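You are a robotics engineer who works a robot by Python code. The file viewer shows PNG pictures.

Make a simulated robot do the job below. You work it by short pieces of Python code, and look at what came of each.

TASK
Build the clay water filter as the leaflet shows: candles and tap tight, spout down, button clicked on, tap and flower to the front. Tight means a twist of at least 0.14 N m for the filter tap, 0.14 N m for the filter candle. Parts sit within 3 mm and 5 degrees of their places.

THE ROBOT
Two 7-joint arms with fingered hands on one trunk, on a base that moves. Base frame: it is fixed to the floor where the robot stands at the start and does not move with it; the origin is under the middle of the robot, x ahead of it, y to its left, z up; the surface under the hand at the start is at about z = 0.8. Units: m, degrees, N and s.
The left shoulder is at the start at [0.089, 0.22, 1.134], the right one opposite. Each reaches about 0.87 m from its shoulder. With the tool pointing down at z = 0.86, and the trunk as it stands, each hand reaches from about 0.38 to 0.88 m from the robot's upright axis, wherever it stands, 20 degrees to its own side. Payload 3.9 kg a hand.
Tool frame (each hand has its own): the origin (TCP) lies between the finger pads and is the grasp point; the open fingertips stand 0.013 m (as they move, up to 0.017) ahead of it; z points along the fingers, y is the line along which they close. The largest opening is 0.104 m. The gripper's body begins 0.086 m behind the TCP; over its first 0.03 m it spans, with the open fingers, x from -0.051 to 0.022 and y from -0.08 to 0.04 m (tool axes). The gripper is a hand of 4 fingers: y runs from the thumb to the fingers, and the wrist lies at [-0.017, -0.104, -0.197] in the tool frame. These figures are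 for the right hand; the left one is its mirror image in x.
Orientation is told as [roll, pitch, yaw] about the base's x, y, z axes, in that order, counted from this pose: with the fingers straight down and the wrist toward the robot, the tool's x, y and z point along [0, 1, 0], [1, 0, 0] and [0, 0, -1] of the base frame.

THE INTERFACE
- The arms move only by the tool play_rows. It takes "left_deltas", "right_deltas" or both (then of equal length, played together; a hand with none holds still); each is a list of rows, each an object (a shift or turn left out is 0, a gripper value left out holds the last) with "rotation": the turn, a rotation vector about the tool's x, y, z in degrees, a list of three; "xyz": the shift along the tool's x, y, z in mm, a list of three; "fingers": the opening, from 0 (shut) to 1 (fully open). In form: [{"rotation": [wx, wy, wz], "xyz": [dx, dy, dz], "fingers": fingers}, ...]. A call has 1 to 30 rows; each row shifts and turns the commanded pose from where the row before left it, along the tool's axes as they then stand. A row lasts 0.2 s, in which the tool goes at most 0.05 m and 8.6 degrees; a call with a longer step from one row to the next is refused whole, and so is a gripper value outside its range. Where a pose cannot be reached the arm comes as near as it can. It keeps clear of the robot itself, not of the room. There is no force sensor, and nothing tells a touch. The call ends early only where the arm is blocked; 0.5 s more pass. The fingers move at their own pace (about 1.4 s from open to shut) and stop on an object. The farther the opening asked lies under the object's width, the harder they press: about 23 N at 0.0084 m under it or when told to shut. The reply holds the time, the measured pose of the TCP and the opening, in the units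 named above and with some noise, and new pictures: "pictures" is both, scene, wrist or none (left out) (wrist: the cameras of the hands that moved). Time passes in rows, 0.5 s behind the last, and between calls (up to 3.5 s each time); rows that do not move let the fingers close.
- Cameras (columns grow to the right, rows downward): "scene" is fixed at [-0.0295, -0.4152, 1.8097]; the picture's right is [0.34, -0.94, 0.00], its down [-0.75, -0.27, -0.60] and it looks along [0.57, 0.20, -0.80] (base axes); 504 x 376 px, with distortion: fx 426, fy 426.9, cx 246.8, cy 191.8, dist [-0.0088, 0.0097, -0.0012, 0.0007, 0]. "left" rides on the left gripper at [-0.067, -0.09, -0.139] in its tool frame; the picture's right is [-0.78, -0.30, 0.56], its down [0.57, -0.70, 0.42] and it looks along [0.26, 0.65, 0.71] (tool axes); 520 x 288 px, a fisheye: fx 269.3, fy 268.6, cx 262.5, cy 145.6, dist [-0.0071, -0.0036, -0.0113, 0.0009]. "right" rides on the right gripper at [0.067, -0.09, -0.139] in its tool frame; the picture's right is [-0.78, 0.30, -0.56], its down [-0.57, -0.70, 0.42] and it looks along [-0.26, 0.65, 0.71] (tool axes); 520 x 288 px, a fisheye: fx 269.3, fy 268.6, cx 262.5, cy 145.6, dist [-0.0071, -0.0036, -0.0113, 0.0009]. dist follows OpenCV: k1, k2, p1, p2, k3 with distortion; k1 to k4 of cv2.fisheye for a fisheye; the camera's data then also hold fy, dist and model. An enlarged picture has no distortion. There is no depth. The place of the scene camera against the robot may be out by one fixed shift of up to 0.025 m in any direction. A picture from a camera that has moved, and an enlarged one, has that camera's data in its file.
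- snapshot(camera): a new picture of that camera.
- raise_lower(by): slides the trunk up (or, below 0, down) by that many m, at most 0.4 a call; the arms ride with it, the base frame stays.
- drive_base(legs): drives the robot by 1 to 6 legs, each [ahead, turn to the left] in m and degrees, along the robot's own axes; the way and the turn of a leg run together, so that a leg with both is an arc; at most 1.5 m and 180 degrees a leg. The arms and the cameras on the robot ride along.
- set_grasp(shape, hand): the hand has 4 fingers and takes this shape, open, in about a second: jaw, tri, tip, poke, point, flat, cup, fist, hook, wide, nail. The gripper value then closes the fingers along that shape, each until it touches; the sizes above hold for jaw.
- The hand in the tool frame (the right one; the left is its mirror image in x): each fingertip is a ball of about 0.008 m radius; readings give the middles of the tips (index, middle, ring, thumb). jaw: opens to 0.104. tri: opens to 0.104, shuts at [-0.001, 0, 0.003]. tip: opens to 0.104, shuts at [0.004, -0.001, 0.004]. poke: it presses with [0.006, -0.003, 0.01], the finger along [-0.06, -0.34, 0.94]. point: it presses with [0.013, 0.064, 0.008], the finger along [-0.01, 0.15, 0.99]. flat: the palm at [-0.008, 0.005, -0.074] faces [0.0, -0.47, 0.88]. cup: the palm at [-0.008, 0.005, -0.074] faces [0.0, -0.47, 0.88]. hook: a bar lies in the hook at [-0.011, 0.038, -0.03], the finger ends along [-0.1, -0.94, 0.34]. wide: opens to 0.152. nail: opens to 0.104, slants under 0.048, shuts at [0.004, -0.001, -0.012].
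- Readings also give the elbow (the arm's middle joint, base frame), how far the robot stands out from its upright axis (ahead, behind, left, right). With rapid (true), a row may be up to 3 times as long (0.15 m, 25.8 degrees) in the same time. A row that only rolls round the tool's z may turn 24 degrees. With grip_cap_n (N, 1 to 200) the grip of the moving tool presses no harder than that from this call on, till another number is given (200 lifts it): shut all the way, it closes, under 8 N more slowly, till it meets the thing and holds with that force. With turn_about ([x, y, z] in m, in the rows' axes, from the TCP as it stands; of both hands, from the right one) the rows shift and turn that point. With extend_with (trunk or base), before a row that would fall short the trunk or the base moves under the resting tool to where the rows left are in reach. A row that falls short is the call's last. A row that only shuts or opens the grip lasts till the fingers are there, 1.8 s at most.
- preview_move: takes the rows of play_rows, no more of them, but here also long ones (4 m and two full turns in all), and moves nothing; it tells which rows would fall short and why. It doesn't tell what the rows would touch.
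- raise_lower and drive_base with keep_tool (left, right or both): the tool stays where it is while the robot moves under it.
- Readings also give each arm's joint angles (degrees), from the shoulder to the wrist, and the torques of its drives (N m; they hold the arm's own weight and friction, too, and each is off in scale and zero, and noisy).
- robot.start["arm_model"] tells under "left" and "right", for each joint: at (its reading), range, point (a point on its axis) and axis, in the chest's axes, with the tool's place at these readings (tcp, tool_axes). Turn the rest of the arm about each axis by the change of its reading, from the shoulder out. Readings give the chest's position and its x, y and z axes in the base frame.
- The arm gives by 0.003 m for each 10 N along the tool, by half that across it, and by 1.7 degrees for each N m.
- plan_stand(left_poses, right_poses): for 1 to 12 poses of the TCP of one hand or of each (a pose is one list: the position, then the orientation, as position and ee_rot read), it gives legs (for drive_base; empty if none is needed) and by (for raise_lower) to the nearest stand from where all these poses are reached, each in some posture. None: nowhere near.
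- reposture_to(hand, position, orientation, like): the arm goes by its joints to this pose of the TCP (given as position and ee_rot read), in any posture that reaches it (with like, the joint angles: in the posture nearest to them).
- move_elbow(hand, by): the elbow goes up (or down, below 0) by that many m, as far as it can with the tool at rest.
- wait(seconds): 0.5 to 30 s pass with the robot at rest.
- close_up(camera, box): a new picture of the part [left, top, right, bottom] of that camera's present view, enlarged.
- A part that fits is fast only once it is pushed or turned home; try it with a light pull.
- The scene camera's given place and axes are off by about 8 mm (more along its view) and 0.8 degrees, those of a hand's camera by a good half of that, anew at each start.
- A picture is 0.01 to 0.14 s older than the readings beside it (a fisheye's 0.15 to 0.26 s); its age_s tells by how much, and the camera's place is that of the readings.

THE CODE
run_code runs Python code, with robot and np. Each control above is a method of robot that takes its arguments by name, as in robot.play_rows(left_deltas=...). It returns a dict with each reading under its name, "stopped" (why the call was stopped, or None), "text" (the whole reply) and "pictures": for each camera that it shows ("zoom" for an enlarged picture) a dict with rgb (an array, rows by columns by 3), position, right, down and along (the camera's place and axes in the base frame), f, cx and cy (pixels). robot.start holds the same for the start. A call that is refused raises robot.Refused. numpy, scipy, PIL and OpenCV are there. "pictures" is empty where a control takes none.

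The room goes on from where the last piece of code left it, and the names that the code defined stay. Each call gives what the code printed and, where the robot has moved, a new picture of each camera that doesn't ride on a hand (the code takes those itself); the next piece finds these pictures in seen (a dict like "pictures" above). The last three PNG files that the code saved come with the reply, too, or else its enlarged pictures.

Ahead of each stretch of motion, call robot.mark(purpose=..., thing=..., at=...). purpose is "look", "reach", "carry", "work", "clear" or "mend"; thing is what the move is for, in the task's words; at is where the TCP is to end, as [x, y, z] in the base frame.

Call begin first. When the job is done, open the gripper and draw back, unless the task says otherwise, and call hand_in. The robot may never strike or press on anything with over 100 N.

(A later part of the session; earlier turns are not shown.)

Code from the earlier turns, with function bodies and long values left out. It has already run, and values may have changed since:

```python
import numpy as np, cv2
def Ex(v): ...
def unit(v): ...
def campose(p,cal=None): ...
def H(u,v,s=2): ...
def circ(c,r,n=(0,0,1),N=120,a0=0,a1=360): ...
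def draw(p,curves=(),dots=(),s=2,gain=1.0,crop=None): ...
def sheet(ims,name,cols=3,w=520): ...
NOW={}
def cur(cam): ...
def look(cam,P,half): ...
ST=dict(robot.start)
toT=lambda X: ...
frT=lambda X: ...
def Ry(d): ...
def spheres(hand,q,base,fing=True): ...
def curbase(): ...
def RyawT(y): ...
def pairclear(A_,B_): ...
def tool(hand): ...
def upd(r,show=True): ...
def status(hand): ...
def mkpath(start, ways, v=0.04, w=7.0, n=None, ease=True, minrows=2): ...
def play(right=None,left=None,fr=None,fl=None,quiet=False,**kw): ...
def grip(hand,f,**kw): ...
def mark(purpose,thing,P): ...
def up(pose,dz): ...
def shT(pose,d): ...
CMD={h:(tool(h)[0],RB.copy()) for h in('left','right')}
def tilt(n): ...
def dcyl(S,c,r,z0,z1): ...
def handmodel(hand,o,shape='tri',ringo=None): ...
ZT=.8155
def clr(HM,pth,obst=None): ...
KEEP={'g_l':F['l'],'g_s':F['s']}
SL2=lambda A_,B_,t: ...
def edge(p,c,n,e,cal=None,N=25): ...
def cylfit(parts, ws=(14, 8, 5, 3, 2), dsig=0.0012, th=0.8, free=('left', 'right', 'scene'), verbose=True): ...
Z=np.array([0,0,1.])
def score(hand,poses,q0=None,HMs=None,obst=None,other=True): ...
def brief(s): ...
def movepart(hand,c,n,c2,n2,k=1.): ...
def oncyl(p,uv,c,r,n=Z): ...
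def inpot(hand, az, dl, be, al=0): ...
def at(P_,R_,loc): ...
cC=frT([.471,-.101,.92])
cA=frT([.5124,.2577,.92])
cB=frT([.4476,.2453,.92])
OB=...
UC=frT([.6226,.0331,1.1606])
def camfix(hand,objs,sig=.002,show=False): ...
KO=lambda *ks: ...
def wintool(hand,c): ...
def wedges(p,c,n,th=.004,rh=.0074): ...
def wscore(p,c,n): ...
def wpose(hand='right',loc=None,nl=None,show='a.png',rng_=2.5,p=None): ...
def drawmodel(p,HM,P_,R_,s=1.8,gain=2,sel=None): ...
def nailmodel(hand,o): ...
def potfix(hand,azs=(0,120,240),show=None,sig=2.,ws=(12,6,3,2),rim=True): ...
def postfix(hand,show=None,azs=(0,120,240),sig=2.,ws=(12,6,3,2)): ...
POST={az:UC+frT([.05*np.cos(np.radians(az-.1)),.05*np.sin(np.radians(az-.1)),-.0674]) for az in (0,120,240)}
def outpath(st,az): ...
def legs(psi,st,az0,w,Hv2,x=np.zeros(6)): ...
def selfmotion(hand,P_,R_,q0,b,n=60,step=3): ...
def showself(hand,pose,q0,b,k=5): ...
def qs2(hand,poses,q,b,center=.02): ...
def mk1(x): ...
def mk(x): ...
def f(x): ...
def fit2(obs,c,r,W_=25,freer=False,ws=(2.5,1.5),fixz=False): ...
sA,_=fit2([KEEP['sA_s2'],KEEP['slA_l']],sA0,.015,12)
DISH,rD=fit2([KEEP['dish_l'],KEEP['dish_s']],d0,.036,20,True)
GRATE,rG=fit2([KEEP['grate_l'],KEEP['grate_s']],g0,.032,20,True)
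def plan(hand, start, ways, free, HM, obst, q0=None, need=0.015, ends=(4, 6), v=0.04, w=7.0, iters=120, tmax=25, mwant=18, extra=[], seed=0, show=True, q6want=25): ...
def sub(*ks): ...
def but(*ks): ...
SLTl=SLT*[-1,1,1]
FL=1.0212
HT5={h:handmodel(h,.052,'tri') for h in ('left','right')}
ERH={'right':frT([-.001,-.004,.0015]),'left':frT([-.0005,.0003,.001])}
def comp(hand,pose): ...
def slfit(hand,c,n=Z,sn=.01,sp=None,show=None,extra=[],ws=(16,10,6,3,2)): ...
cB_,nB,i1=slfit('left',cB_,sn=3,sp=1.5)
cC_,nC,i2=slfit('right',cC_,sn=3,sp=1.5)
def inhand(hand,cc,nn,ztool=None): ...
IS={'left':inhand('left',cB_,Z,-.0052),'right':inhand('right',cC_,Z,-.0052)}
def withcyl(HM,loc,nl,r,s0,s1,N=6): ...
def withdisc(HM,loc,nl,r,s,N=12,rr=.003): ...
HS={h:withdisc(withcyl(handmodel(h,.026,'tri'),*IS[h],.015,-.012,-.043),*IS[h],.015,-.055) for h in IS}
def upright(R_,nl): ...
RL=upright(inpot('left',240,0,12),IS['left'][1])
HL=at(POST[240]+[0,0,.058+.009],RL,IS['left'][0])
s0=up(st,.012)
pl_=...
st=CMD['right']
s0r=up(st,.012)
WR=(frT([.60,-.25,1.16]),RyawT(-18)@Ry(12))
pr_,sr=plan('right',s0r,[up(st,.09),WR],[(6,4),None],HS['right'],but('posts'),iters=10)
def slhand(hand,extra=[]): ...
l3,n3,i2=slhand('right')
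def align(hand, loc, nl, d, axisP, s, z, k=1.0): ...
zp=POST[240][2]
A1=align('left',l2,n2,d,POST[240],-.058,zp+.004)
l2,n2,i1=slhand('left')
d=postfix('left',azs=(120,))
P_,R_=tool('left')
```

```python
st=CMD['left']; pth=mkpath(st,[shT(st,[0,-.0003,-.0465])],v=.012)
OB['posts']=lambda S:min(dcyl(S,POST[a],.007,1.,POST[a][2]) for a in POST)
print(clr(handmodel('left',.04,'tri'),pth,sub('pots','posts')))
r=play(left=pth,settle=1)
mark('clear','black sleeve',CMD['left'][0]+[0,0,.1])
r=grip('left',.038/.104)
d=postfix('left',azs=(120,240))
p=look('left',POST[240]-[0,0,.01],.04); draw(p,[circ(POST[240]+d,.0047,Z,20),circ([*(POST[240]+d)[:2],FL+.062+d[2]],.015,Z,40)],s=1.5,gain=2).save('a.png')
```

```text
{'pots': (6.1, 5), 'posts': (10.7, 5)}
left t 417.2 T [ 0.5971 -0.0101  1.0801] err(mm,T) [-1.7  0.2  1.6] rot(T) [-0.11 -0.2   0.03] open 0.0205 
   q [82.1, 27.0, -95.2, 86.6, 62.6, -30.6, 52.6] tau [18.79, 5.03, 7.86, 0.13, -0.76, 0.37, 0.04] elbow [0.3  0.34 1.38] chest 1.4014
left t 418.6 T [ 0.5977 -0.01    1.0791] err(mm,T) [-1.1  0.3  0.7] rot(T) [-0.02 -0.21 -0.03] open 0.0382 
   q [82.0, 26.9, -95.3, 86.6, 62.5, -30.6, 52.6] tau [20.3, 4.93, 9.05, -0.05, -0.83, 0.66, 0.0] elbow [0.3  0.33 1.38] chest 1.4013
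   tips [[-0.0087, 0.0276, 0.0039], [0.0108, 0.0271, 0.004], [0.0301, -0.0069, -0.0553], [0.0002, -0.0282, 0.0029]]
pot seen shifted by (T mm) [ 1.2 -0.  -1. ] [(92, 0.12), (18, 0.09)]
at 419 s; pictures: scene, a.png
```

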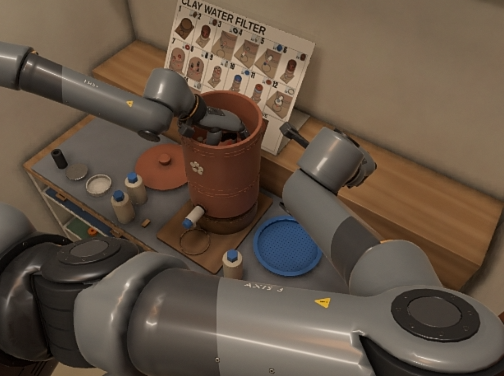

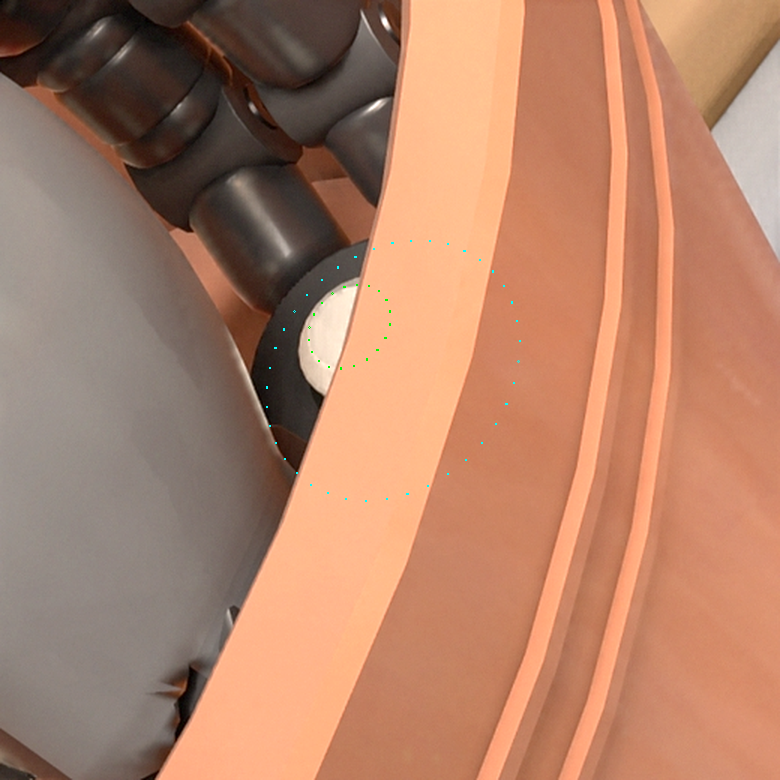

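```python
SLD=[240]
OB['posts']=lambda S:min([dcyl(S,POST[a],.007,1.,POST[a][2]) for a in POST]+[dcyl(S,POST[a],.015,1.,FL+.062) for a in SLD])
OB['dish']=lambda S:dcyl(S,DISH,.036,.8,.83); OB['grate']=lambda S:dcyl(S,GRATE,.032,.8,.826)
HT4=handmodel('left',.04,'tri')
for be in (22,26):
  for dl in (-14,-8):
    Rr=inpot('left',180,dl,-be); a_=at([*POST[0][:2],FL+.062-.009],Rr,SLTl)
    s=score('left',mkpath(CMD['left'],[up(CMD['left'],.1),up(a_,.09),a_]),other=False); print(be,dl,clr(HT4,[a_],sub('pots')),round(s['m']),round(s['e'],4),np.round(s['q']))
for psi in (-70,-55,-40,-25,0):
    GA=at(sA-[0,0,.0105],RyawT(psi)@Ry(24),SLTl); s=score('left',mkpath(CMD['left'],[up(CMD['left'],.1),(frT([.5,.3,1.15]),SL2(CMD['left'][1],GA[1],.6)),up(GA,.1),GA]),other=False); print(psi,brief(s),clr(HT5['left'],[GA],but('sA')))
```

```text
22 -14 {'pots': (7.0, 0)} 33 0.0 [ 75.  10. -64.  44. 106. -58. -91.]
22 -8 {'pots': (5.0, 0)} 37 0.0 [ 75.  14. -69.  52. 104. -51. -81.]
26 -14 {'pots': (8.7, 0)} 37 0.0 [ 73.  14. -66.  53. 105. -52. -90.]
26 -8 {'pots': (8.4, 0)} 41 0.0 [ 73.  18. -71.  59. 103. -46. -79.]
-70 {'e': 0.0, 'm': 23.675, 'q6': 26.905, 'dq': 14.85, 'tot': 622.96, 'env': -0.001, 'torso': 0.149, 'oth': 1.0, 'd': 1, 'q': [38.0, 52.0, -58.0, 45.0, 133.0, -49.0, -128.0], 'n': 24} {'grate': (24.7, 0)}
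-55 {'e': 0.0, 'm': 20.805, 'q6': 20.419, 'dq': 16.478, 'tot': 593.065, 'env': 0.026, 'torso': 0.149, 'oth': 1.0, 'd': 1, 'q': [35.0, 59.0, -62.0, 61.0, 131.0, -30.0, -110.0], 'n': 24} {'grate': (24.7, 0)}
-40 {'e': 0.0, 'm': 19.18, 'q6': 0.15, 'dq': 11.345, 'tot': 467.588, 'env': 0.054, 'torso': 0.149, 'oth': 1.0, 'd': 1, 'q': [48.0, 64.0, -100.0, 74.0, 70.0, 9.0, -19.0], 'n': 24} {'grate': (25.1, 0)}
-25 {'e': 0.0, 'm': 18.112, 'q6': 4.103, 'dq': 8.854, 'tot': 484.084, 'env': 0.083, 'torso': 0.149, 'oth': 1.0, 'd': 1, 'q': [26.0, 60.0, -70.0, 69.0, 4.0, -4.0, 39.0], 'n': 24} {'grate': (27.3, 0)}
0 {'e': 0.0, 'm': 17.419, 'q6': 25.815, 'dq': 7.403, 'tot': 443.33, 'env': 0.086, 'torso': 0.149, 'oth': 1.0, 'd': 1, 'q': [40.0, 61.0, -90.0, 72.0, -6.0, -26.0, 81.0], 'n': 24} {}
at 419 s; pictures: none, as the robot has not moved
```

```python
GA=at(sA-[0,0,.0105],RyawT(6)@Ry(25),SLTl); st=CMD['left']
inw=lambda az:unit((UC-POST[az])*[1,1,0])
pl_,sl=plan('left',st,[(st[0]+inw(240)*.002+[0,0,.035],st[1]),(st[0]+inw(240)*.012+[0,0,.10],st[1]),(frT([.56,.14,1.19]),SL2(st[1],GA[1],.25)),(frT([.49,.42,1.06]),SL2(st[1],GA[1],.8)),up(GA,.07),up(GA,.03),GA],[None,(3,3),(10,6),(15,8),(3,2),None,None],HT5['left'],but('sA'),iters=100,ends=(5,4),need=.018)
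HS['right']=withdisc(withcyl(handmodel('right',.026,'tri'),*IS['right'],.015,-.012,-.043),*IS['right'],.015,-.055)
RR=upright(inpot('right',120,0,12),IS['right'][1]); HR=at(POST[120]+[0,0,.058+.009],RR,IS['right'][0]); st=CMD['right']
def score_noother(*a,**k): pass
_sc=score
def plan_no(*a,**k):
    global score
    score=lambda h,p,q0=None,**kk:_sc(h,p,q0=q0,other=False)
    try: return plan(*a,**k)
    finally: score=_sc
pr_,sr=plan_no('right',st,[(frT([.60,-.12,1.235]),SL2(st[1],RR,.35)),(frT([.60,.02,1.235]),SL2(st[1],RR,.8)),up(HR,.04),HR],[(10,6),(8,5),(3,3),None],HS['right'],but('posts'),extra=[up(HR,-.04),up(HR,-.075)],iters=80,ends=(2,6))
def pairsim(QL,QR,dl=0,dr=0):
    b=curbase(); N=max(len(QL)+dl,len(QR)+dr); g=lambda Q,i,d:Q[int(np.clip(i-d,0,len(Q)-1))]
    return [round(pairclear(spheres('left',g(QL,i,dl),b),spheres('right',g(QR,i,dr),b))*100) for i in range(N)]
for dr in (4,8): print(dr,pairsim(sl['Q'],sr['Q'][:len(pr_)+1],0,dr))
```

```text
left cost 19.7 {'e': 0.0, 'm': 23.432, 'q6': 32.833, 'dq': 9.365, 'tot': 344.363, 'env': 0.09, 'torso': 0.148, 'oth': 0.152} rows 22 [ 40  59 -90  73  -1 -33  79]
   clear [6, 8, 15, 27, 18, 26, 30, 38, 65, 99, 131, 164, 180, 177, 178, 181, 161, 136, 106, 74, 48, 35]
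right cost 12.3 {'e': 0.0, 'm': 13.945, 'q6': 40.788, 'dq': 8.595, 'tot': 257.2, 'env': 0.076, 'torso': 0.198, 'oth': 1.0} rows 13 [ 63  59 -83 108  43 -41  71]
   clear [165, 141, 109, 78, 50, 26, 20, 26, 40, 33, 15, 13, 10]
4 [17, 16, 16, 15, 17, 20, 23, 25, 27, 28, 27, 27, 27, 27, 28, 30, 31, 33, 33, 33, 33, 33, 33]
8 [17, 16, 16, 15, 17, 21, 25, 29, 32, 33, 33, 33, 33, 33, 33, 33, 33, 33, 33, 33, 33, 33, 33]
at 419 s; pictures: none, as the robot has not moved
```

```python
mark('carry','black sleeve',up(HR,-.075)[0])
def compl(hand,p,k=6): n=len(p); return [(P_-ERH[hand]*np.clip((i-(n-k-2))/3,0,1),R_) for i,(P_,R_) in enumerate(p)]
r=play(left=compl('left',pl_),right=[CMD['right']]*6+compl('right',pr_),fl={6:.5},settle=3)
l3,n3,i2=slhand('right'); cA_,nA,i1=slfit('left',sA); sheet([i1,i2],'a.png',2,780); print('left grip point',wintool('left',cA_-[0,0,.0105]))
d=postfix('right',show='b.png',azs=(240,))
P_,R_=tool('right'); print('bottom - post',np.round(toT(P_+R_@(l3-.058*n3)-POST[120]-d)*1000,1),tilt(R_@n3))
```

```text
right t 423.7 T [0.5998 0.0777 1.155 ] err(mm,T) [-0.8 -4.   1.6] rot(T) [-0.03 -0.15 -0.03] open 0.0176 
   q [73.2, 64.8, -84.2, 114.1, 53.7, -43.8, 69.9] tau [14.95, 5.95, 8.77, -0.61, -1.0, 0.41, 0.06] elbow [ 0.4  -0.33  1.42] chest 1.4039
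left t 423.7 T [0.4733 0.5336 0.8657] err(mm,T) [0.4 0.4 0.5] rot(T) [-0.03  0.13 -0.16] open 0.0501 
   q [43.3, 59.1, -95.8, 72.9, -1.0, -32.0, 84.2] tau [15.21, 10.23, 6.13, -0.35, -0.36, -0.4, 0.07] elbow [0.13 0.49 1.3 ] chest 1.4039
right sleeve top [0.5993 0.0766 1.1583] [ 0.63 -0.86] in tool [-0.  -0.9 -3.3] [ 0.18   0.002 -0.984]
left sleeve top [0.4742 0.5364 0.8725] [0. 0.] in tool [ 5.3  1.1 -5. ] [ 0.422 -0.002 -0.906]
left grip point [0.9 1.2 4.5]
pot seen shifted by (T mm) [-0.4 -0.9  0.4] [(135, 0.09)]
bottom - post [0.1 1.7 8.7] [ 0.63 -0.86]
at 424 s; pictures: scene, a.png, b.png
```

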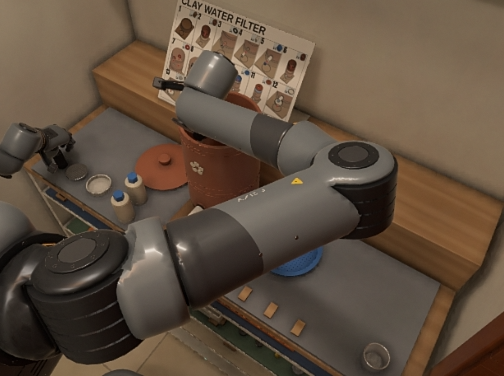

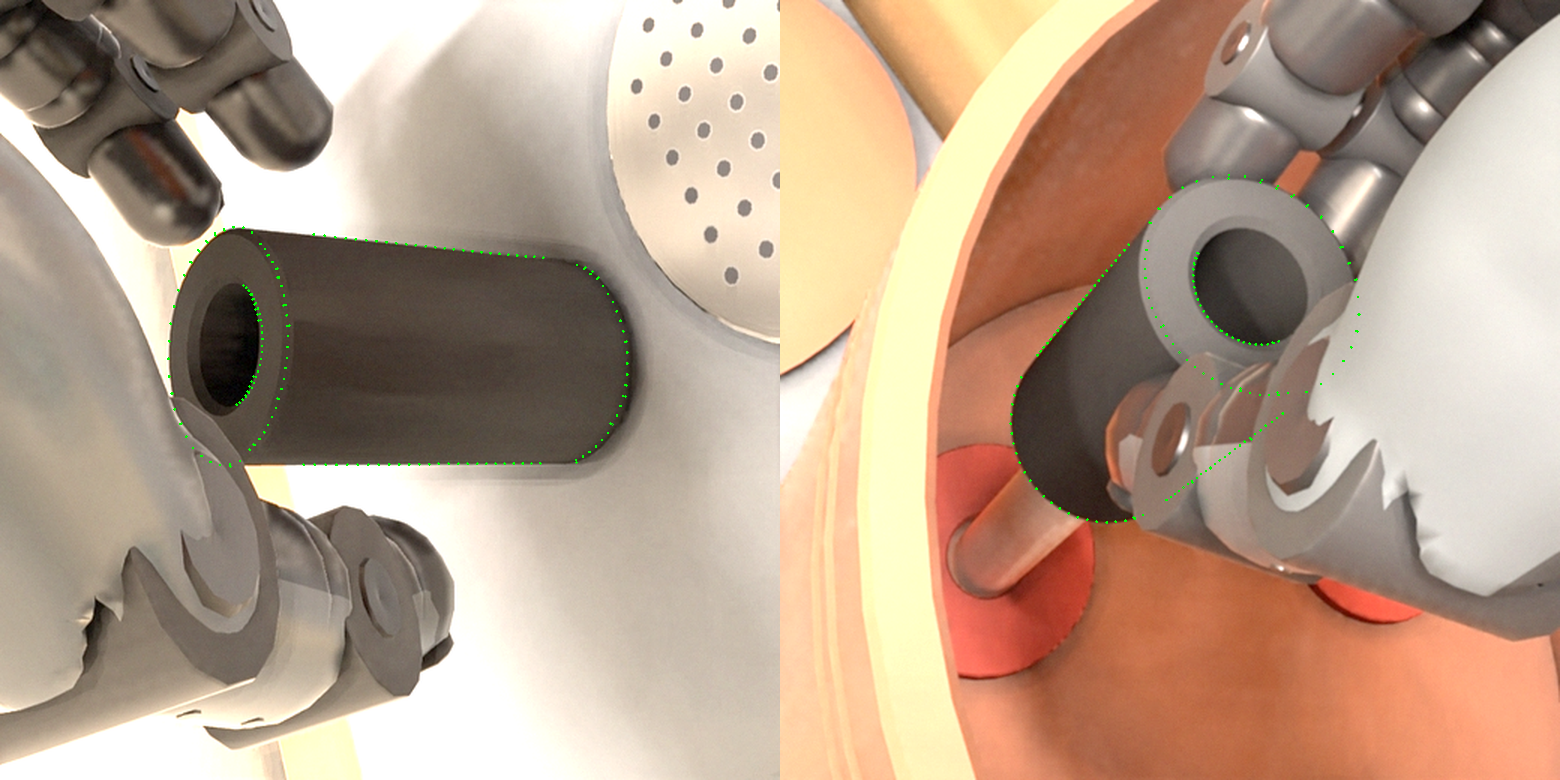

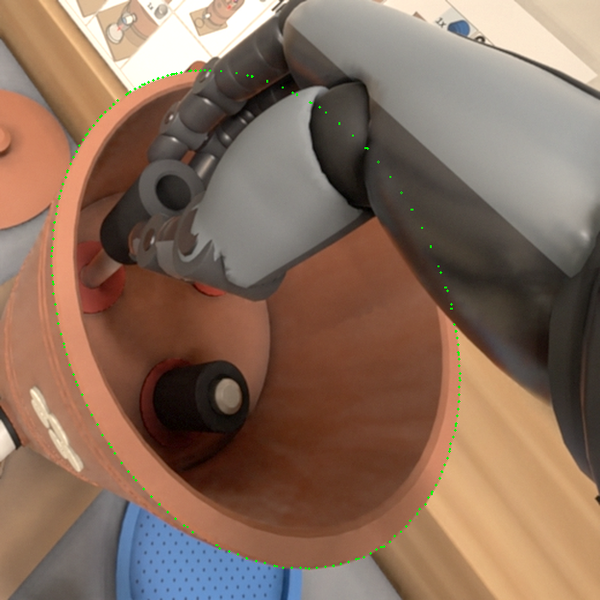

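```python
IS['right']=(l3,n3)
A1=align('right',l3,n3,d,POST[120],-.058,zp+.004)
pth=mkpath(CMD['right'],[A1],n=2)+mkpath(A1,[up(A1,-.018)],v=.006,ease=False)+[up(A1,-z) for z in (.027,.038,.049,.059,.066,.0695)]
print(clr(handmodel('right',.04,'tri'),[(P_+ERH['right'],R_) for P_,R_ in pth],sub('pots','posts')))
r=play(right=pth,left=[CMD['left']],fl=0.,settle=1); print(ST['left_fingertips'],ST['right_fingertips'])
d=postfix('right',azs=(240,))
p=look('right',POST[120]-[0,0,.01],.04); im=draw(p,[circ(POST[120]+d,.0047,Z,20),circ([*(POST[120]+d)[:2],FL+.062+d[2]],.015,Z,40)],s=1.5,gain=2)
cA_,nA,i1=slfit('left',cA_,sn=3,sp=1.5); sheet([im,i1],'a.png',2,700)
```

```text
{'pots': (5.5, 7), 'posts': (10.8, 9)}
right t 426.4 T [0.6002 0.0768 1.0813] err(mm,T) [ 0.2 -4.   2.2] rot(T) [-0.1  -0.17 -0.03] open 0.0172 
   q [65.2, 59.5, -85.9, 108.5, 42.0, -40.7, 73.3] tau [13.78, 4.75, 8.36, 0.08, -0.88, 0.18, 0.06] elbow [ 0.39 -0.33  1.37] chest 1.4024
left t 426.4 T [0.4729 0.5338 0.8658] err(mm,T) [0.  0.6 0.6] rot(T) [-0.05  0.13 -0.03] open 0.0223 
   q [43.3, 59.1, -95.8, 72.9, -1.0, -32.0, 84.3] tau [15.84, 9.78, 5.76, -0.15, -0.35, -0.41, 0.05] elbow [0.13 0.49 1.3 ] chest 1.4024
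[[-0.0078, 0.0159, 0.0042], [0.0108, 0.0175, 0.0036], [0.0303, -0.0048, -0.0646], [-0.0005, -0.0213, 0.0027]] [[0.0085, 0.0159, 0.0041], [-0.011, 0.0156, 0.0045], [-0.0303, -0.0053, -0.0651], [0.0003, -0.0212, 0.0028]]
pot seen shifted by (T mm) [ 0.2 -0.3 -2. ] [(82, 0.09)]
left sleeve top [0.4735 0.5392 0.8716] [0.55 0.82] in tool [ 7.3  1.1 -3. ] [ 0.434  0.009 -0.901]
at 426 s; pictures: scene, a.png
```

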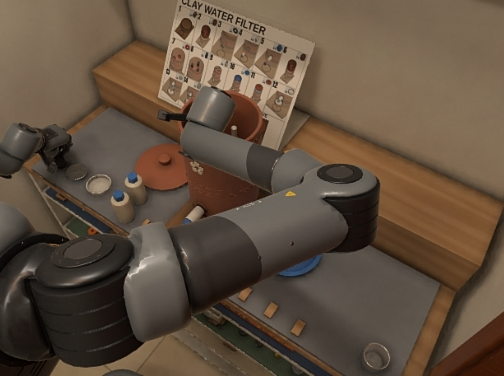

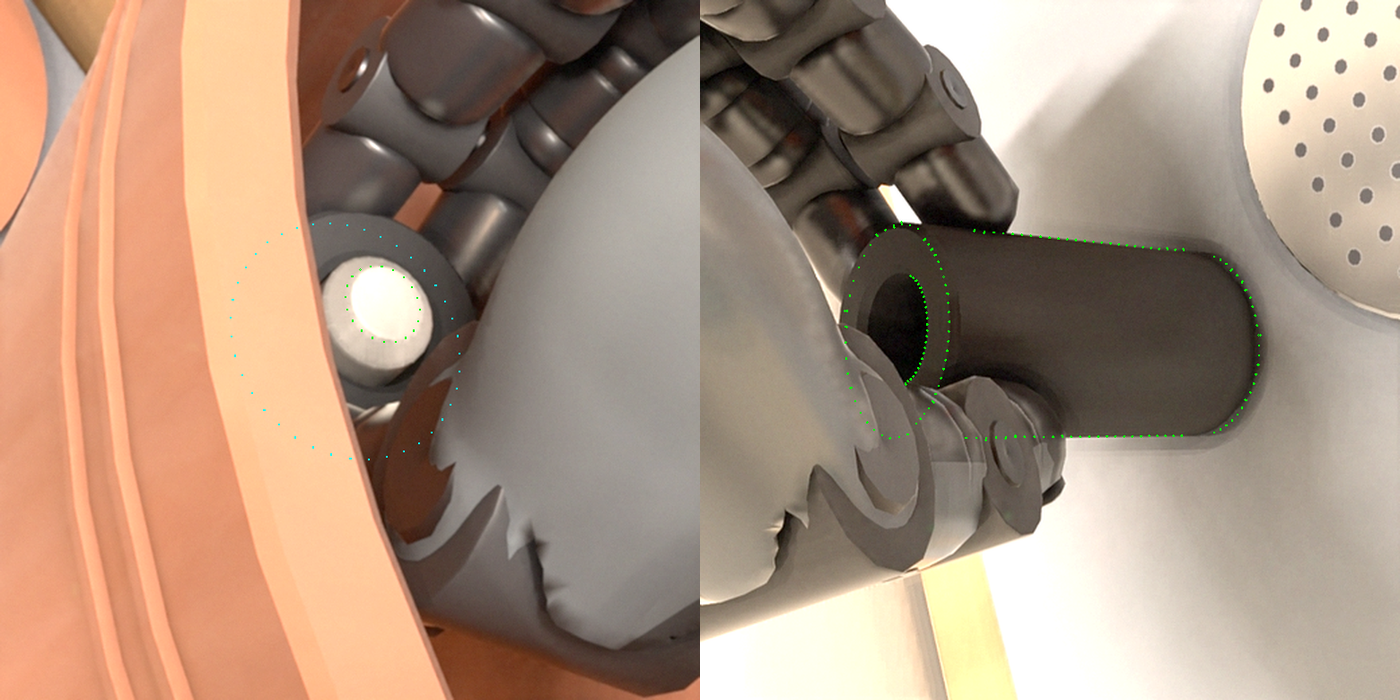

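```python
mark('clear','black sleeve',CMD['right'][0]+[0,0,.1])
r=grip('right',.038/.104); SLD.append(120); del OB['sA']
NOW.pop('scene',None)
IS['left']=inhand('left',cA_,Z,-.0045); print(IS['left'])
HS['left']=withdisc(withcyl(handmodel('left',.026,'tri'),*IS['left'],.015,-.012,-.043),*IS['left'],.015,-.055)
RL=upright(inpot('left',180,-10,-25),IS['left'][1]); HL=at(POST[0]+[0,0,.058+.009],RL,IS['left'][0])
st=CMD['left']; s0=up(st,.012)
pl_,sl=plan_no('left',s0,[up(st,.09),(frT([.54,.36,1.13]),SL2(st[1],RL,.4)),(frT([.62,.17,1.24]),SL2(st[1],RL,.8)),shT(HL,[-.012,.015,.065]),up(HL,.03),HL],[(4,3),(15,8),(10,6),(5,4),None,None],HS['left'],but('posts'),extra=[up(HL,-.04),up(HL,-.075)],iters=100,ends=(4,8))
CG=np.array([-.001,.0,.004]); HT6={h:handmodel(h,.068,'tri') for h in ('left','right')}
st=CMD['right']
for psi in (-25,-10,5):
    GC=at([*cC[:2],.8915],RyawT(psi)@Ry(12),CG); print(psi,brief(_sc('right',mkpath(st,[up(st,.1),(frT([.55,-.13,1.16]),SL2(st[1],GC[1],.5)),up(GC,.1),GC]),other=False)),clr(HT6['right'],[GC],but('cC')))
```

```text
right t 427.9 T [0.5992 0.077  1.0807] err(mm,T) [-0.7 -3.7  1.5] rot(T) [-0.1  -0.2  -0.02] open 0.0357 
   q [65.0, 59.6, -85.9, 108.6, 41.7, -40.7, 73.5] tau [14.86, 5.85, 8.71, 0.95, -1.0, 0.31, 0.15] elbow [ 0.39 -0.33  1.37] chest 1.4023
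   tips [[0.0089, 0.0271, 0.0052], [-0.0104, 0.0269, 0.003], [-0.0294, -0.0073, -0.0544], [0.0006, -0.0282, 0.0033]]
(array([ 0.0065, -0.0001, -0.0045]), array([ 0.422 , -0.0028, -0.9066]))
left cost 21.4 {'e': 0.0, 'm': 28.66, 'q6': 36.156, 'dq': 11.455, 'tot': 603.033, 'env': 0.09, 'torso': 0.13, 'oth': 1.0} rows 22 [ 76  17 -73  56 109 -47 -83]
   clear [23, 48, 82, 112, 142, 171, 188, 180, 179, 153, 129, 104, 89, 76, 49, 26, 20, 17, 25, 21, 19, 17]
-25 {'e': 0.0, 'm': 2.03, 'q6': 43.229, 'dq': 26.503, 'tot': 511.441, 'env': 0.07, 'torso': 0.1, 'oth': 1.0, 'd': 1, 'q': [4.0, 53.0, -61.0, 111.0, -14.0, -68.0, 120.0], 'n': 19} {}
-10 {'e': 0.0, 'm': 2.079, 'q6': 37.635, 'dq': 11.12, 'tot': 414.937, 'env': 0.08, 'torso': 0.126, 'oth': 1.0, 'd': 1, 'q': [25.0, 67.0, -87.0, 113.0, -13.0, -55.0, 131.0], 'n': 19} {}
5 {'e': 0.0, 'm': 3.927, 'q6': 32.413, 'dq': 13.844, 'tot': 405.039, 'env': 0.079, 'torso': 0.154, 'oth': 1.0, 'd': 1, 'q': [25.0, 70.0, -86.0, 111.0, -17.0, -41.0, 123.0], 'n': 19} {}
at 428 s; pictures: scene
```

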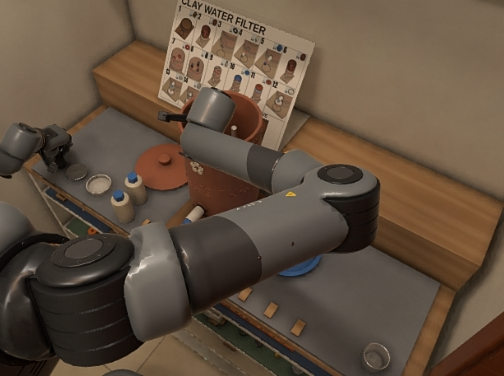

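```python
res={}
for psi in (-8,115):
    GC=at([*cC[:2],.8915],RyawT(psi)@Ry(12),CG)
    res[psi]=plan_no('right',st,[(st[0]+inw(120)*.002+[0,0,.035],st[1]),(st[0]+inw(120)*.012+[0,0,.10],st[1]),(frT([.60,-.12,1.17]),SL2(st[1],GC[1],.4)),(frT([.53,-.15,1.03]),SL2(st[1],GC[1],.8)),up(GC,.06),up(GC,.03),GC],[None,(3,3),(12,6),(12,8),(3,2),None,None],HT6['right'],but('cC'),iters=130,tmax=35,ends=(5,4),need=.018)
    print(pairsim(sl['Q'][:len(pl_)+1],res[psi][1]['Q'],2,0))
```

```text
right cost 17.6 {'e': 0.0, 'm': 17.601, 'q6': 42.086, 'dq': 9.275, 'tot': 339.436, 'env': 0.096, 'torso': 0.129, 'oth': 1.0} rows 20 [ 25  67 -87 112 -13 -53 130]
   clear [-2, -1, 4, 22, 31, 27, 18, 21, 26, 28, 40, 53, 58, 66, 69, 74, 82, 73, 69, 58]
[33, 33, 33, 33, 33, 33, 33, 33, 33, 33, 33, 32, 30, 29, 29, 29, 30, 32, 32, 32, 32, 30, 29, 28, 27]
right cost 19.7 {'e': 0.0, 'm': 25.828, 'q6': 42.973, 'dq': 14.745, 'tot': 447.685, 'env': 0.106, 'torso': 0.197, 'oth': 1.0} rows 19 [ 48  58 -80  86 119 -56 -81]
   clear [-2, -1, -3, 10, 33, 32, 32, 28, 24, 28, 41, 57, 70, 75, 68, 65, 52, 40, 40]
[33, 33, 33, 33, 33, 33, 33, 33, 33, 33, 33, 33, 33, 33, 33, 33, 30, 26, 25, 24, 22, 20, 17, 16, 15]
at 428 s; pictures: none, as the robot has not moved
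```

```python
pr_,sr=res[-8]; GC=pr_[-1]
mark('carry','black sleeve',up(HL,-.075)[0])
r=play(left=[up(CMD['left'],.004),s0]+compl('left',pl_),right=compl('right',pr_),fr={5:.068/.104},settle=3)
l2,n2,i1=slhand('left')
d=postfix('left',show='b.png',azs=(120,240))
P_,R_=tool('left'); print('bottom - post',np.round(toT(P_+R_@(l2-.058*n2)-POST[0]-d)*1000,1),tilt(R_@n2))
pc=look('right',cC-[0,0,.04],.075); sheet([i1,draw(pc,[circ(cC-[0,0,.018],.024),circ(cC-[0,0,.1045],.024),circ(cC,.0138)],s=1.5,gain=1.2)],'a.png',2,780)
```

```text
right t 433.5 T [ 0.4717 -0.1011  0.8953] err(mm,T) [-0.3 -4.3  1.2] rot(T) [-0.08 -0.05  0.33] open 0.0692 
   q [31.7, 67.6, -94.3, 111.7, -13.6, -53.1, 134.6] tau [8.52, 7.47, 4.81, 3.31, -0.86, -0.36, 0.12] elbow [ 0.3  -0.41  1.3 ] chest 1.4059
left t 433.5 T [0.6682 0.0342 1.1525] err(mm,T) [-0.9  0.9  0.2] rot(T) [ 0.1   0.15 -0.1 ] open 0.0214 
   q [84.1, 22.9, -77.0, 63.5, 115.1, -47.6, -77.9] tau [21.93, 5.59, 8.45, 0.06, -0.33, 0.55, 0.09] elbow [0.31 0.31 1.4 ] chest 1.4059
left sleeve top [0.6729 0.0323 1.1588] [-2.53 -0.42] in tool [ 7.2  0.9 -3.6] [ 0.381  0.011 -0.925]
pot seen shifted by (T mm) [ 0.4  0.3 -1.1] [(153, 0.1), (35, 0.2), (31, 0.44)]
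bottom - post [1.8 0.2 9.4] [-2.53 -0.42]
at 434 s; pictures: scene, b.png, a.png
```

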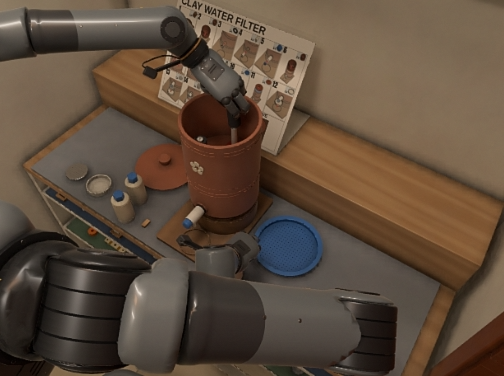

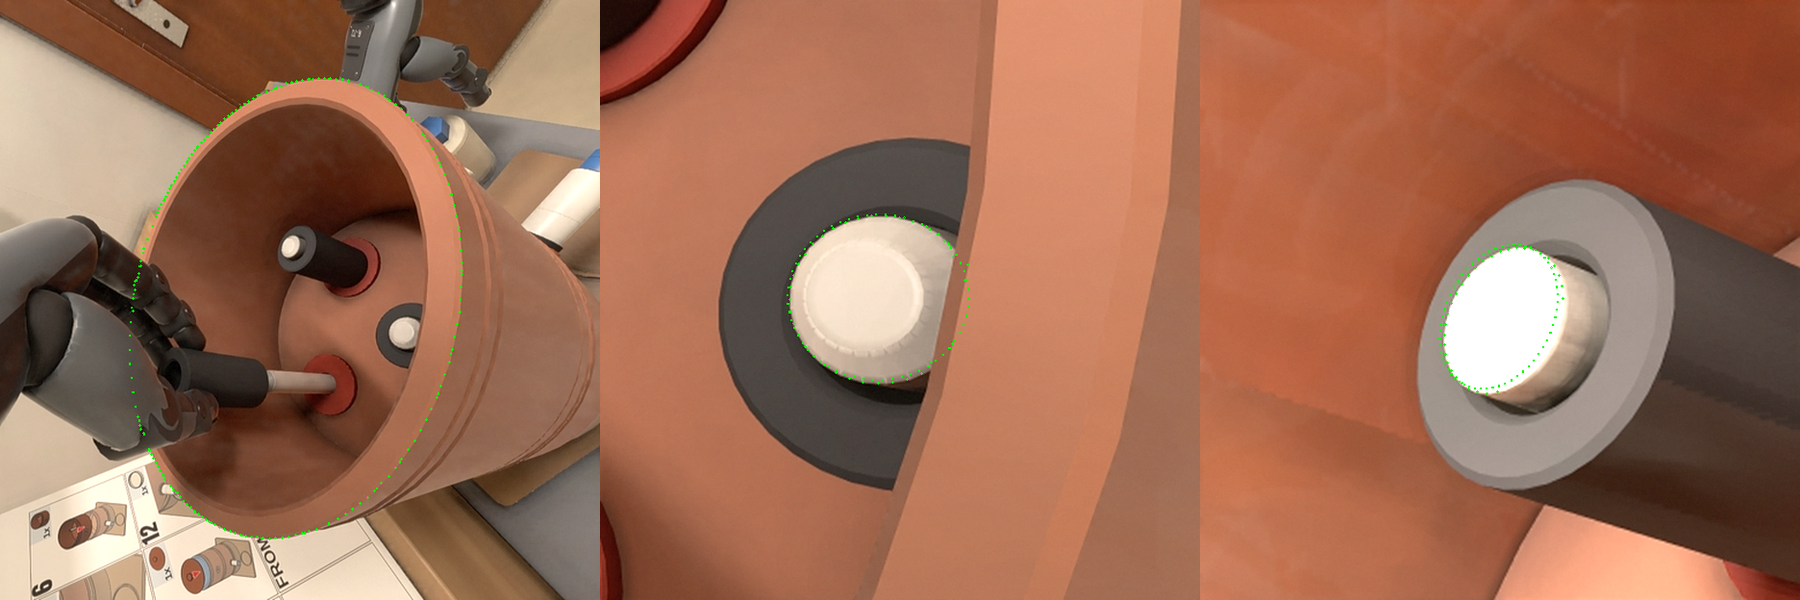

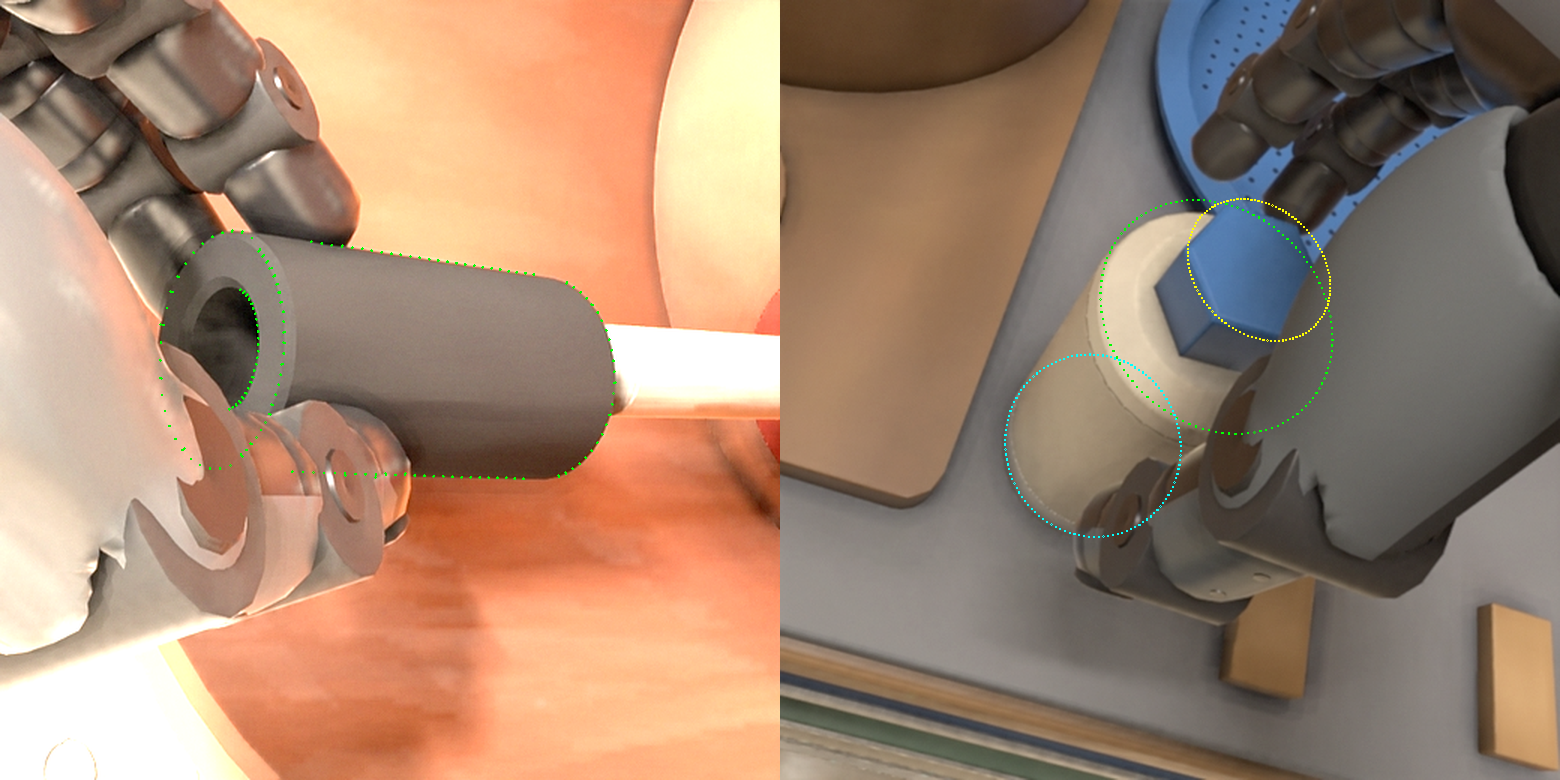

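```python
IS['left']=(l2,n2)
A1=align('left',l2,n2,d,POST[0],-.058,zp+.004)
pth=mkpath(CMD['left'],[A1],n=2)+mkpath(A1,[up(A1,-.018)],v=.006,ease=False)+[up(A1,-z) for z in (.027,.038,.049,.059,.066,.0695)]
print(clr(handmodel('left',.04,'tri'),pth,sub('pots','posts')))
r=play(left=pth,settle=1); print(ST['left_fingertips'])
d=postfix('left',azs=(120,240))
NOW.pop('scene',None)
im=draw(look('left',POST[0]-[0,0,.03],.06),[circ(POST[0]+d,.0047,Z,20),circ([*(POST[0]+d)[:2],FL+.062+d[2]],.015,Z,40),circ([*(POST[0]+d)[:2],FL+.004+d[2]],.015,Z,40)],s=1.5,gain=1.5)
pc=look('right',cC-[0,0,.04],.06); KEEP['cC_r2']=pc
sheet([im,draw(pc,s=1.5,gain=1.5)],'a.png',2,780)
draw(look('scene',cA*.5+cB*.5-[0,0,.05],.065),s=2,gain=1.3).save('b.png')
```

```text
{'pots': (6.6, 7), 'posts': (11.9, 9)}
left t 436.4 T [0.669  0.0329 1.0784] err(mm,T) [-0.6 -0.6  0.8] rot(T) [ 0.05  0.02 -0.02] open 0.0214 
   q [78.8, 14.9, -76.4, 51.0, 116.3, -48.4, -86.2] tau [21.69, 5.42, 6.71, 0.7, -0.07, 0.28, 0.18] elbow [0.32 0.28 1.36] chest 1.4024
[[-0.0078, 0.0159, 0.0042], [0.0113, 0.0181, 0.0047], [0.0303, -0.0048, -0.0646], [-0.0005, -0.0213, 0.0027]]
pot seen shifted by (T mm) [ 0.5 -0.8 -0.7] [(103, 0.11), (6, 0.29)]
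at 436 s; pictures: scene, a.png, b.png
```

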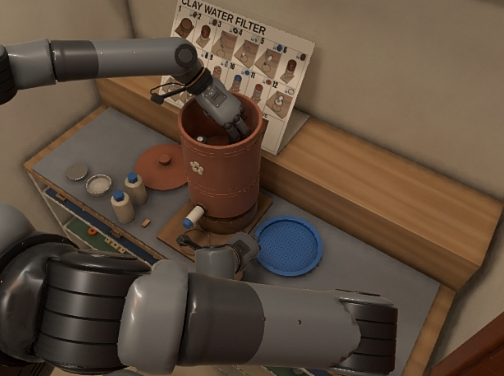

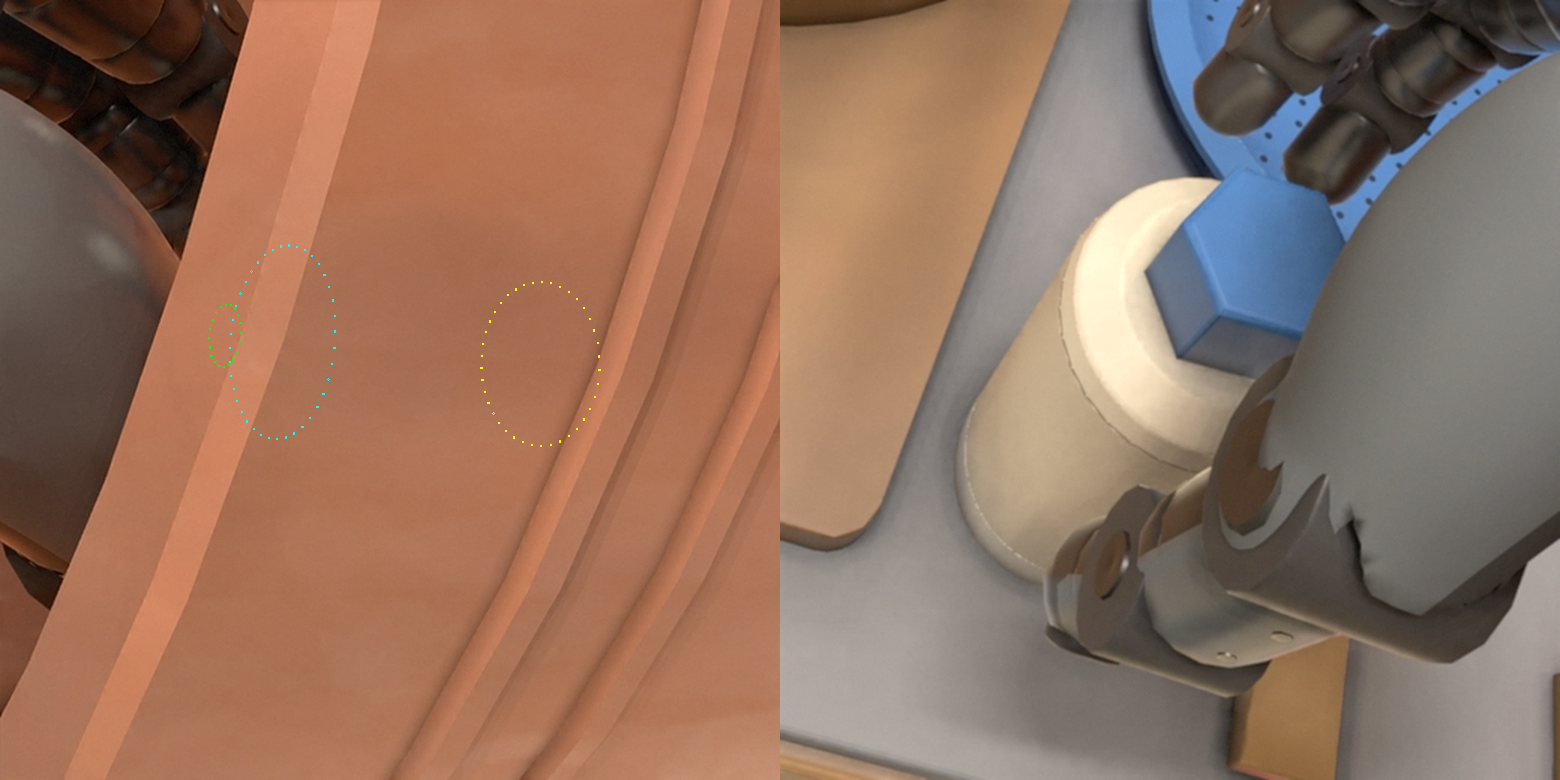

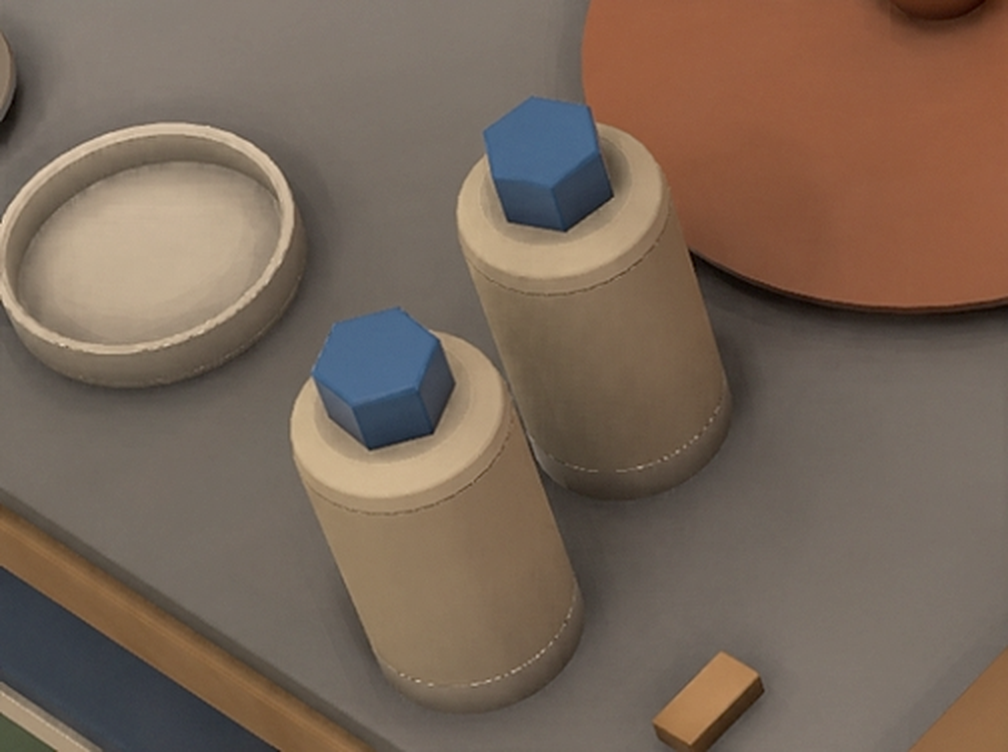

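```python
pAB=look('scene',cA*.5+cB*.5-[0,0,.05],.065); KEEP['cAB_s']=pAB
# base centres from the bottom arcs, then heights along the axis
def basefit(p,c):
    parts={'s':dict(c=np.array([c[0],c[1],ZT]),n=Z,sp=np.array([3,3,.01]),sn=.001,E=[(p,[('s',.024,.012,.07,1),('s',.024,.012,.07,-1),('a',.0238,.0005,-65,65)])])}
    out,cal,D=cylfit(parts,ws=(10,6,3,2),free=(),verbose=False,th=.5); return out['s'][0]
def zon(p,u,v,c,r,s=2): return oncyl(p,H(u,v,s),c,r)
bA=basefit(pAB,cA); bB=basefit(pAB,cB); bC=basefit(pc,cC); print(toT(bA),toT(bB),toT(bC))
print('B cap line',zon(pAB,395,515,bB,.024),'cone foot',zon(pAB,390,498,bB,.024),'low line',zon(pAB,470,686,bB,.024))
print('B hex bottom corner',zon(pAB,369,448,bB,.0138),'top corner',zon(pAB,355,405,bB,.0138),'other',zon(pAB,432,435,bB,.0138),zon(pAB,418,390,bB,.0138))
print('C',zon(pc,1182-780,358,bC,.0138,1.5),zon(pc,1222-780,318,bC,.0138,1.5),zon(pc,1105-780,425,bC,.024,1.5),zon(pc,1118-780,400,bC,.024,1.5))
draw(look('scene',POST[0],.04),[circ(POST[0],.0047,Z,20),circ([*POST[0][:2],FL+.062],.015,Z,40)],s=1.5,gain=2).save('a.png')
```

```text
[0.515  0.2625 0.8155] [0.4458 0.2429 0.8155] [ 0.4705 -0.1006  0.8155]
B cap line [220.7616   0.08  ] cone foot [221.6389   0.0863] low line [224.2011   0.0122]
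B hex bottom corner [204.6701   0.0907] top corner [207.7358   0.1065] other [262.5764   0.0895] [265.3491   0.1052]
C [156.8305   0.0881] [157.4092   0.1028] [151.5859   0.0769] [149.0786   0.0853]
at 436 s; pictures: a.png
```

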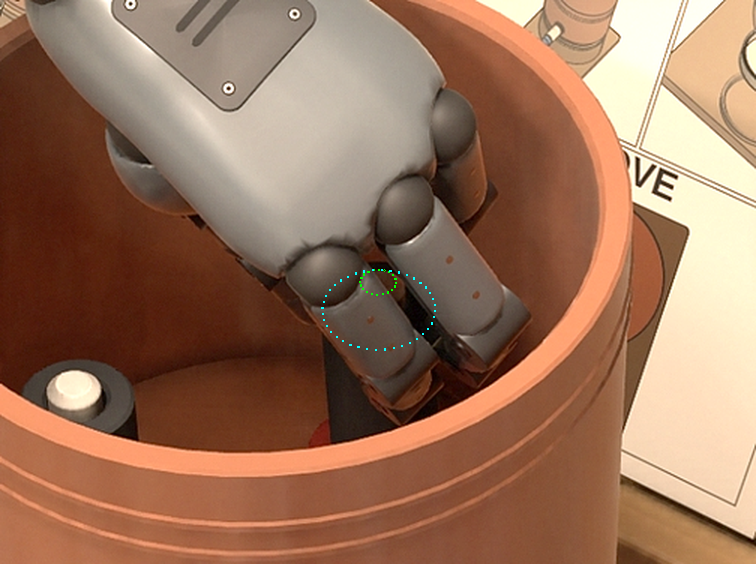

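```python
mark('reach','filter candle',CMD['right'][0])
r=robot.play_rows(left_deltas=[{'fingers':.038/.104}],right_deltas=[{'fingers':0.}],grip_cap_n=12); upd(r); SLD.append(0)
for h in ('left','right'): status(h); print(ST[h+'_fingertips'])
CE=[('s',.024,.012,.07,1),('s',.024,.012,.07,-1),('a',.0238,.0005,-70,70),('a',.024,.078,-65,65),('a',.024,.0845,100,260)]
def cafit(hand,c,n=Z,sn=3,sp=1.5,extra=[],ws=(12,8,5,3,2),half=.07,E=CE):
    p=look(hand,c+n*.06,half)
    parts={'s':dict(c=c,n=n,sp=sp,sn=sn,E=[(p,E)]+extra)}
    out,cal,D=cylfit(parts,ws=ws,free=(),verbose=False,th=.4); cc,nn=out['s']; P_,R_=tool(hand)
    print(hand,'candle base',toT(cc),tilt(nn),'grip pt in tool',np.round(R_.T@(cc+nn*.076-P_)*1000,1),np.round(R_.T@nn,3))
    im=draw(p,[np.vstack([edge(p,cc,nn,e) for e in E])],[np.vstack([q for k,pp,e,q in D if pp is p])],s=1.5,gain=1.5)
    return cc,nn,im
cc,nn,im=cafit('right',bC,sp=np.array([1.5,1.5,.7])); im.save('a.png')
del OB['cC']; IC={'right':inhand('right',cc,nn)}
def candlemodel(hand,o=.048): 
    loc,nl=IC[hand]; return withdisc(withcyl(handmodel(hand,o,'tri'),loc,nl,.024,.024,.064,4),loc,nl,.024,.003,14)
HC={'right':candlemodel('right')}
st=CMD['right']; s0=up(st,.012)
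RR=upright(inpot('right',120,0,13),IC['right'][1]); HR=at(POST[120]+[0,0,.006],RR,IC['right'][0])
pr_,sr=plan_no('right',s0,[shT(st,[.01,-.015,.09]),(frT([.56,-.17,1.13]),SL2(st[1],RR,.3)),(frT([.60,-.09,1.26]),SL2(st[1],RR,.6)),shT(HR,[.005,-.025,.082]),up(HR,.04),HR],[(4,3),(15,8),(10,6),(5,4),(2,2),None],HC['right'],but('posts'),extra=[up(HR,-.04),up(HR,-.07)],iters=130,tmax=35,ends=(4,9),need=.016)
GA=at([*cA[:2],.8915],RyawT(-79)@Ry(25),CG*[-1,1,1]); st=CMD['left']
pl_,sl=plan_no('left',st,[(st[0]+inw(0)*.003+[0,0,.035],st[1]),(st[0]+inw(0)*.015+[0,0,.10],st[1]),(frT([.58,.19,1.17]),SL2(st[1],GA[1],.5)),up(GA,.10),up(GA,.05),GA],[None,(3,3),(12,6),(5,3),None,None],HT6['left'],but('cA'),iters=80,ends=(6,4),need=.018)
print(pairsim(sl['Q'],sr['Q'][:len(pr_)+1],0,2))
```

```text
left t 438.3 T [0.6691 0.0328 1.0781] err(mm,T) [-0.4 -0.7  0.4] rot(T) [ 0.05  0.04 -0.04] open 0.0379 
   q [78.8, 14.9, -76.4, 51.0, 116.3, -48.4, -86.2] tau [22.39, 6.32, 7.13, 1.21, -0.11, 0.38, 0.07] elbow [0.31 0.28 1.36] chest 1.4024
[[-0.009, 0.0259, 0.0037], [0.0113, 0.0262, 0.0044], [0.0295, -0.0076, -0.0539], [0.0, -0.0265, 0.0034]]
right t 438.3 T [ 0.4719 -0.1011  0.8955] err(mm,T) [-0.1 -4.3  1.4] rot(T) [-0.1  -0.06  0.33] open 0.0383 
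   q [31.9, 68.1, -94.2, 112.4, -13.3, -53.3, 134.3] tau [7.08, 6.82, 4.26, 3.0, -0.87, -0.36, 0.05] elbow [ 0.3  -0.41  1.3 ] chest 1.4024
[[0.0087, 0.0251, 0.0044], [-0.0107, 0.025, 0.0039], [-0.0296, -0.0071, -0.0589], [0.0002, -0.0318, 0.0028]]
right candle base [ 0.4704 -0.1006  0.8158] [ 1.   -0.74] grip pt in tool [-1.2 -0.2  3.6] [ 0.196  0.02  -0.98 ]
right cost 19.1 {'e': 0.0, 'm': 16.512, 'q6': 35.7, 'dq': 13.353, 'tot': 463.764, 'env': 0.099, 'torso': 0.14, 'oth': 1.0} rows 19 [ 68  63 -86 112  44 -40  74]
   clear [20, 47, 61, 58, 59, 64, 64, 57, 48, 35, 22, 17, 16, 27, 46, 31, 18, 11, 10]
left cost 19.9 {'e': 0.0, 'm': 29.938, 'q6': 23.642, 'dq': 12.226, 'tot': 496.533, 'env': 0.124, 'torso': 0.13, 'oth': 1.0} rows 21 [ 38  50 -71  91  80 -24 -67]
   clear [7, 8, 6, 13, 14, 24, 48, 55, 62, 58, 60, 77, 92, 104, 74, 60, 56, 53, 45, 32, 26]
[23, 23, 25, 26, 26, 24, 25, 27, 30, 32, 32, 32, 33, 33, 33, 33, 32, 29, 27, 26, 27, 28]
at 438 s; pictures: scene, a.png
```

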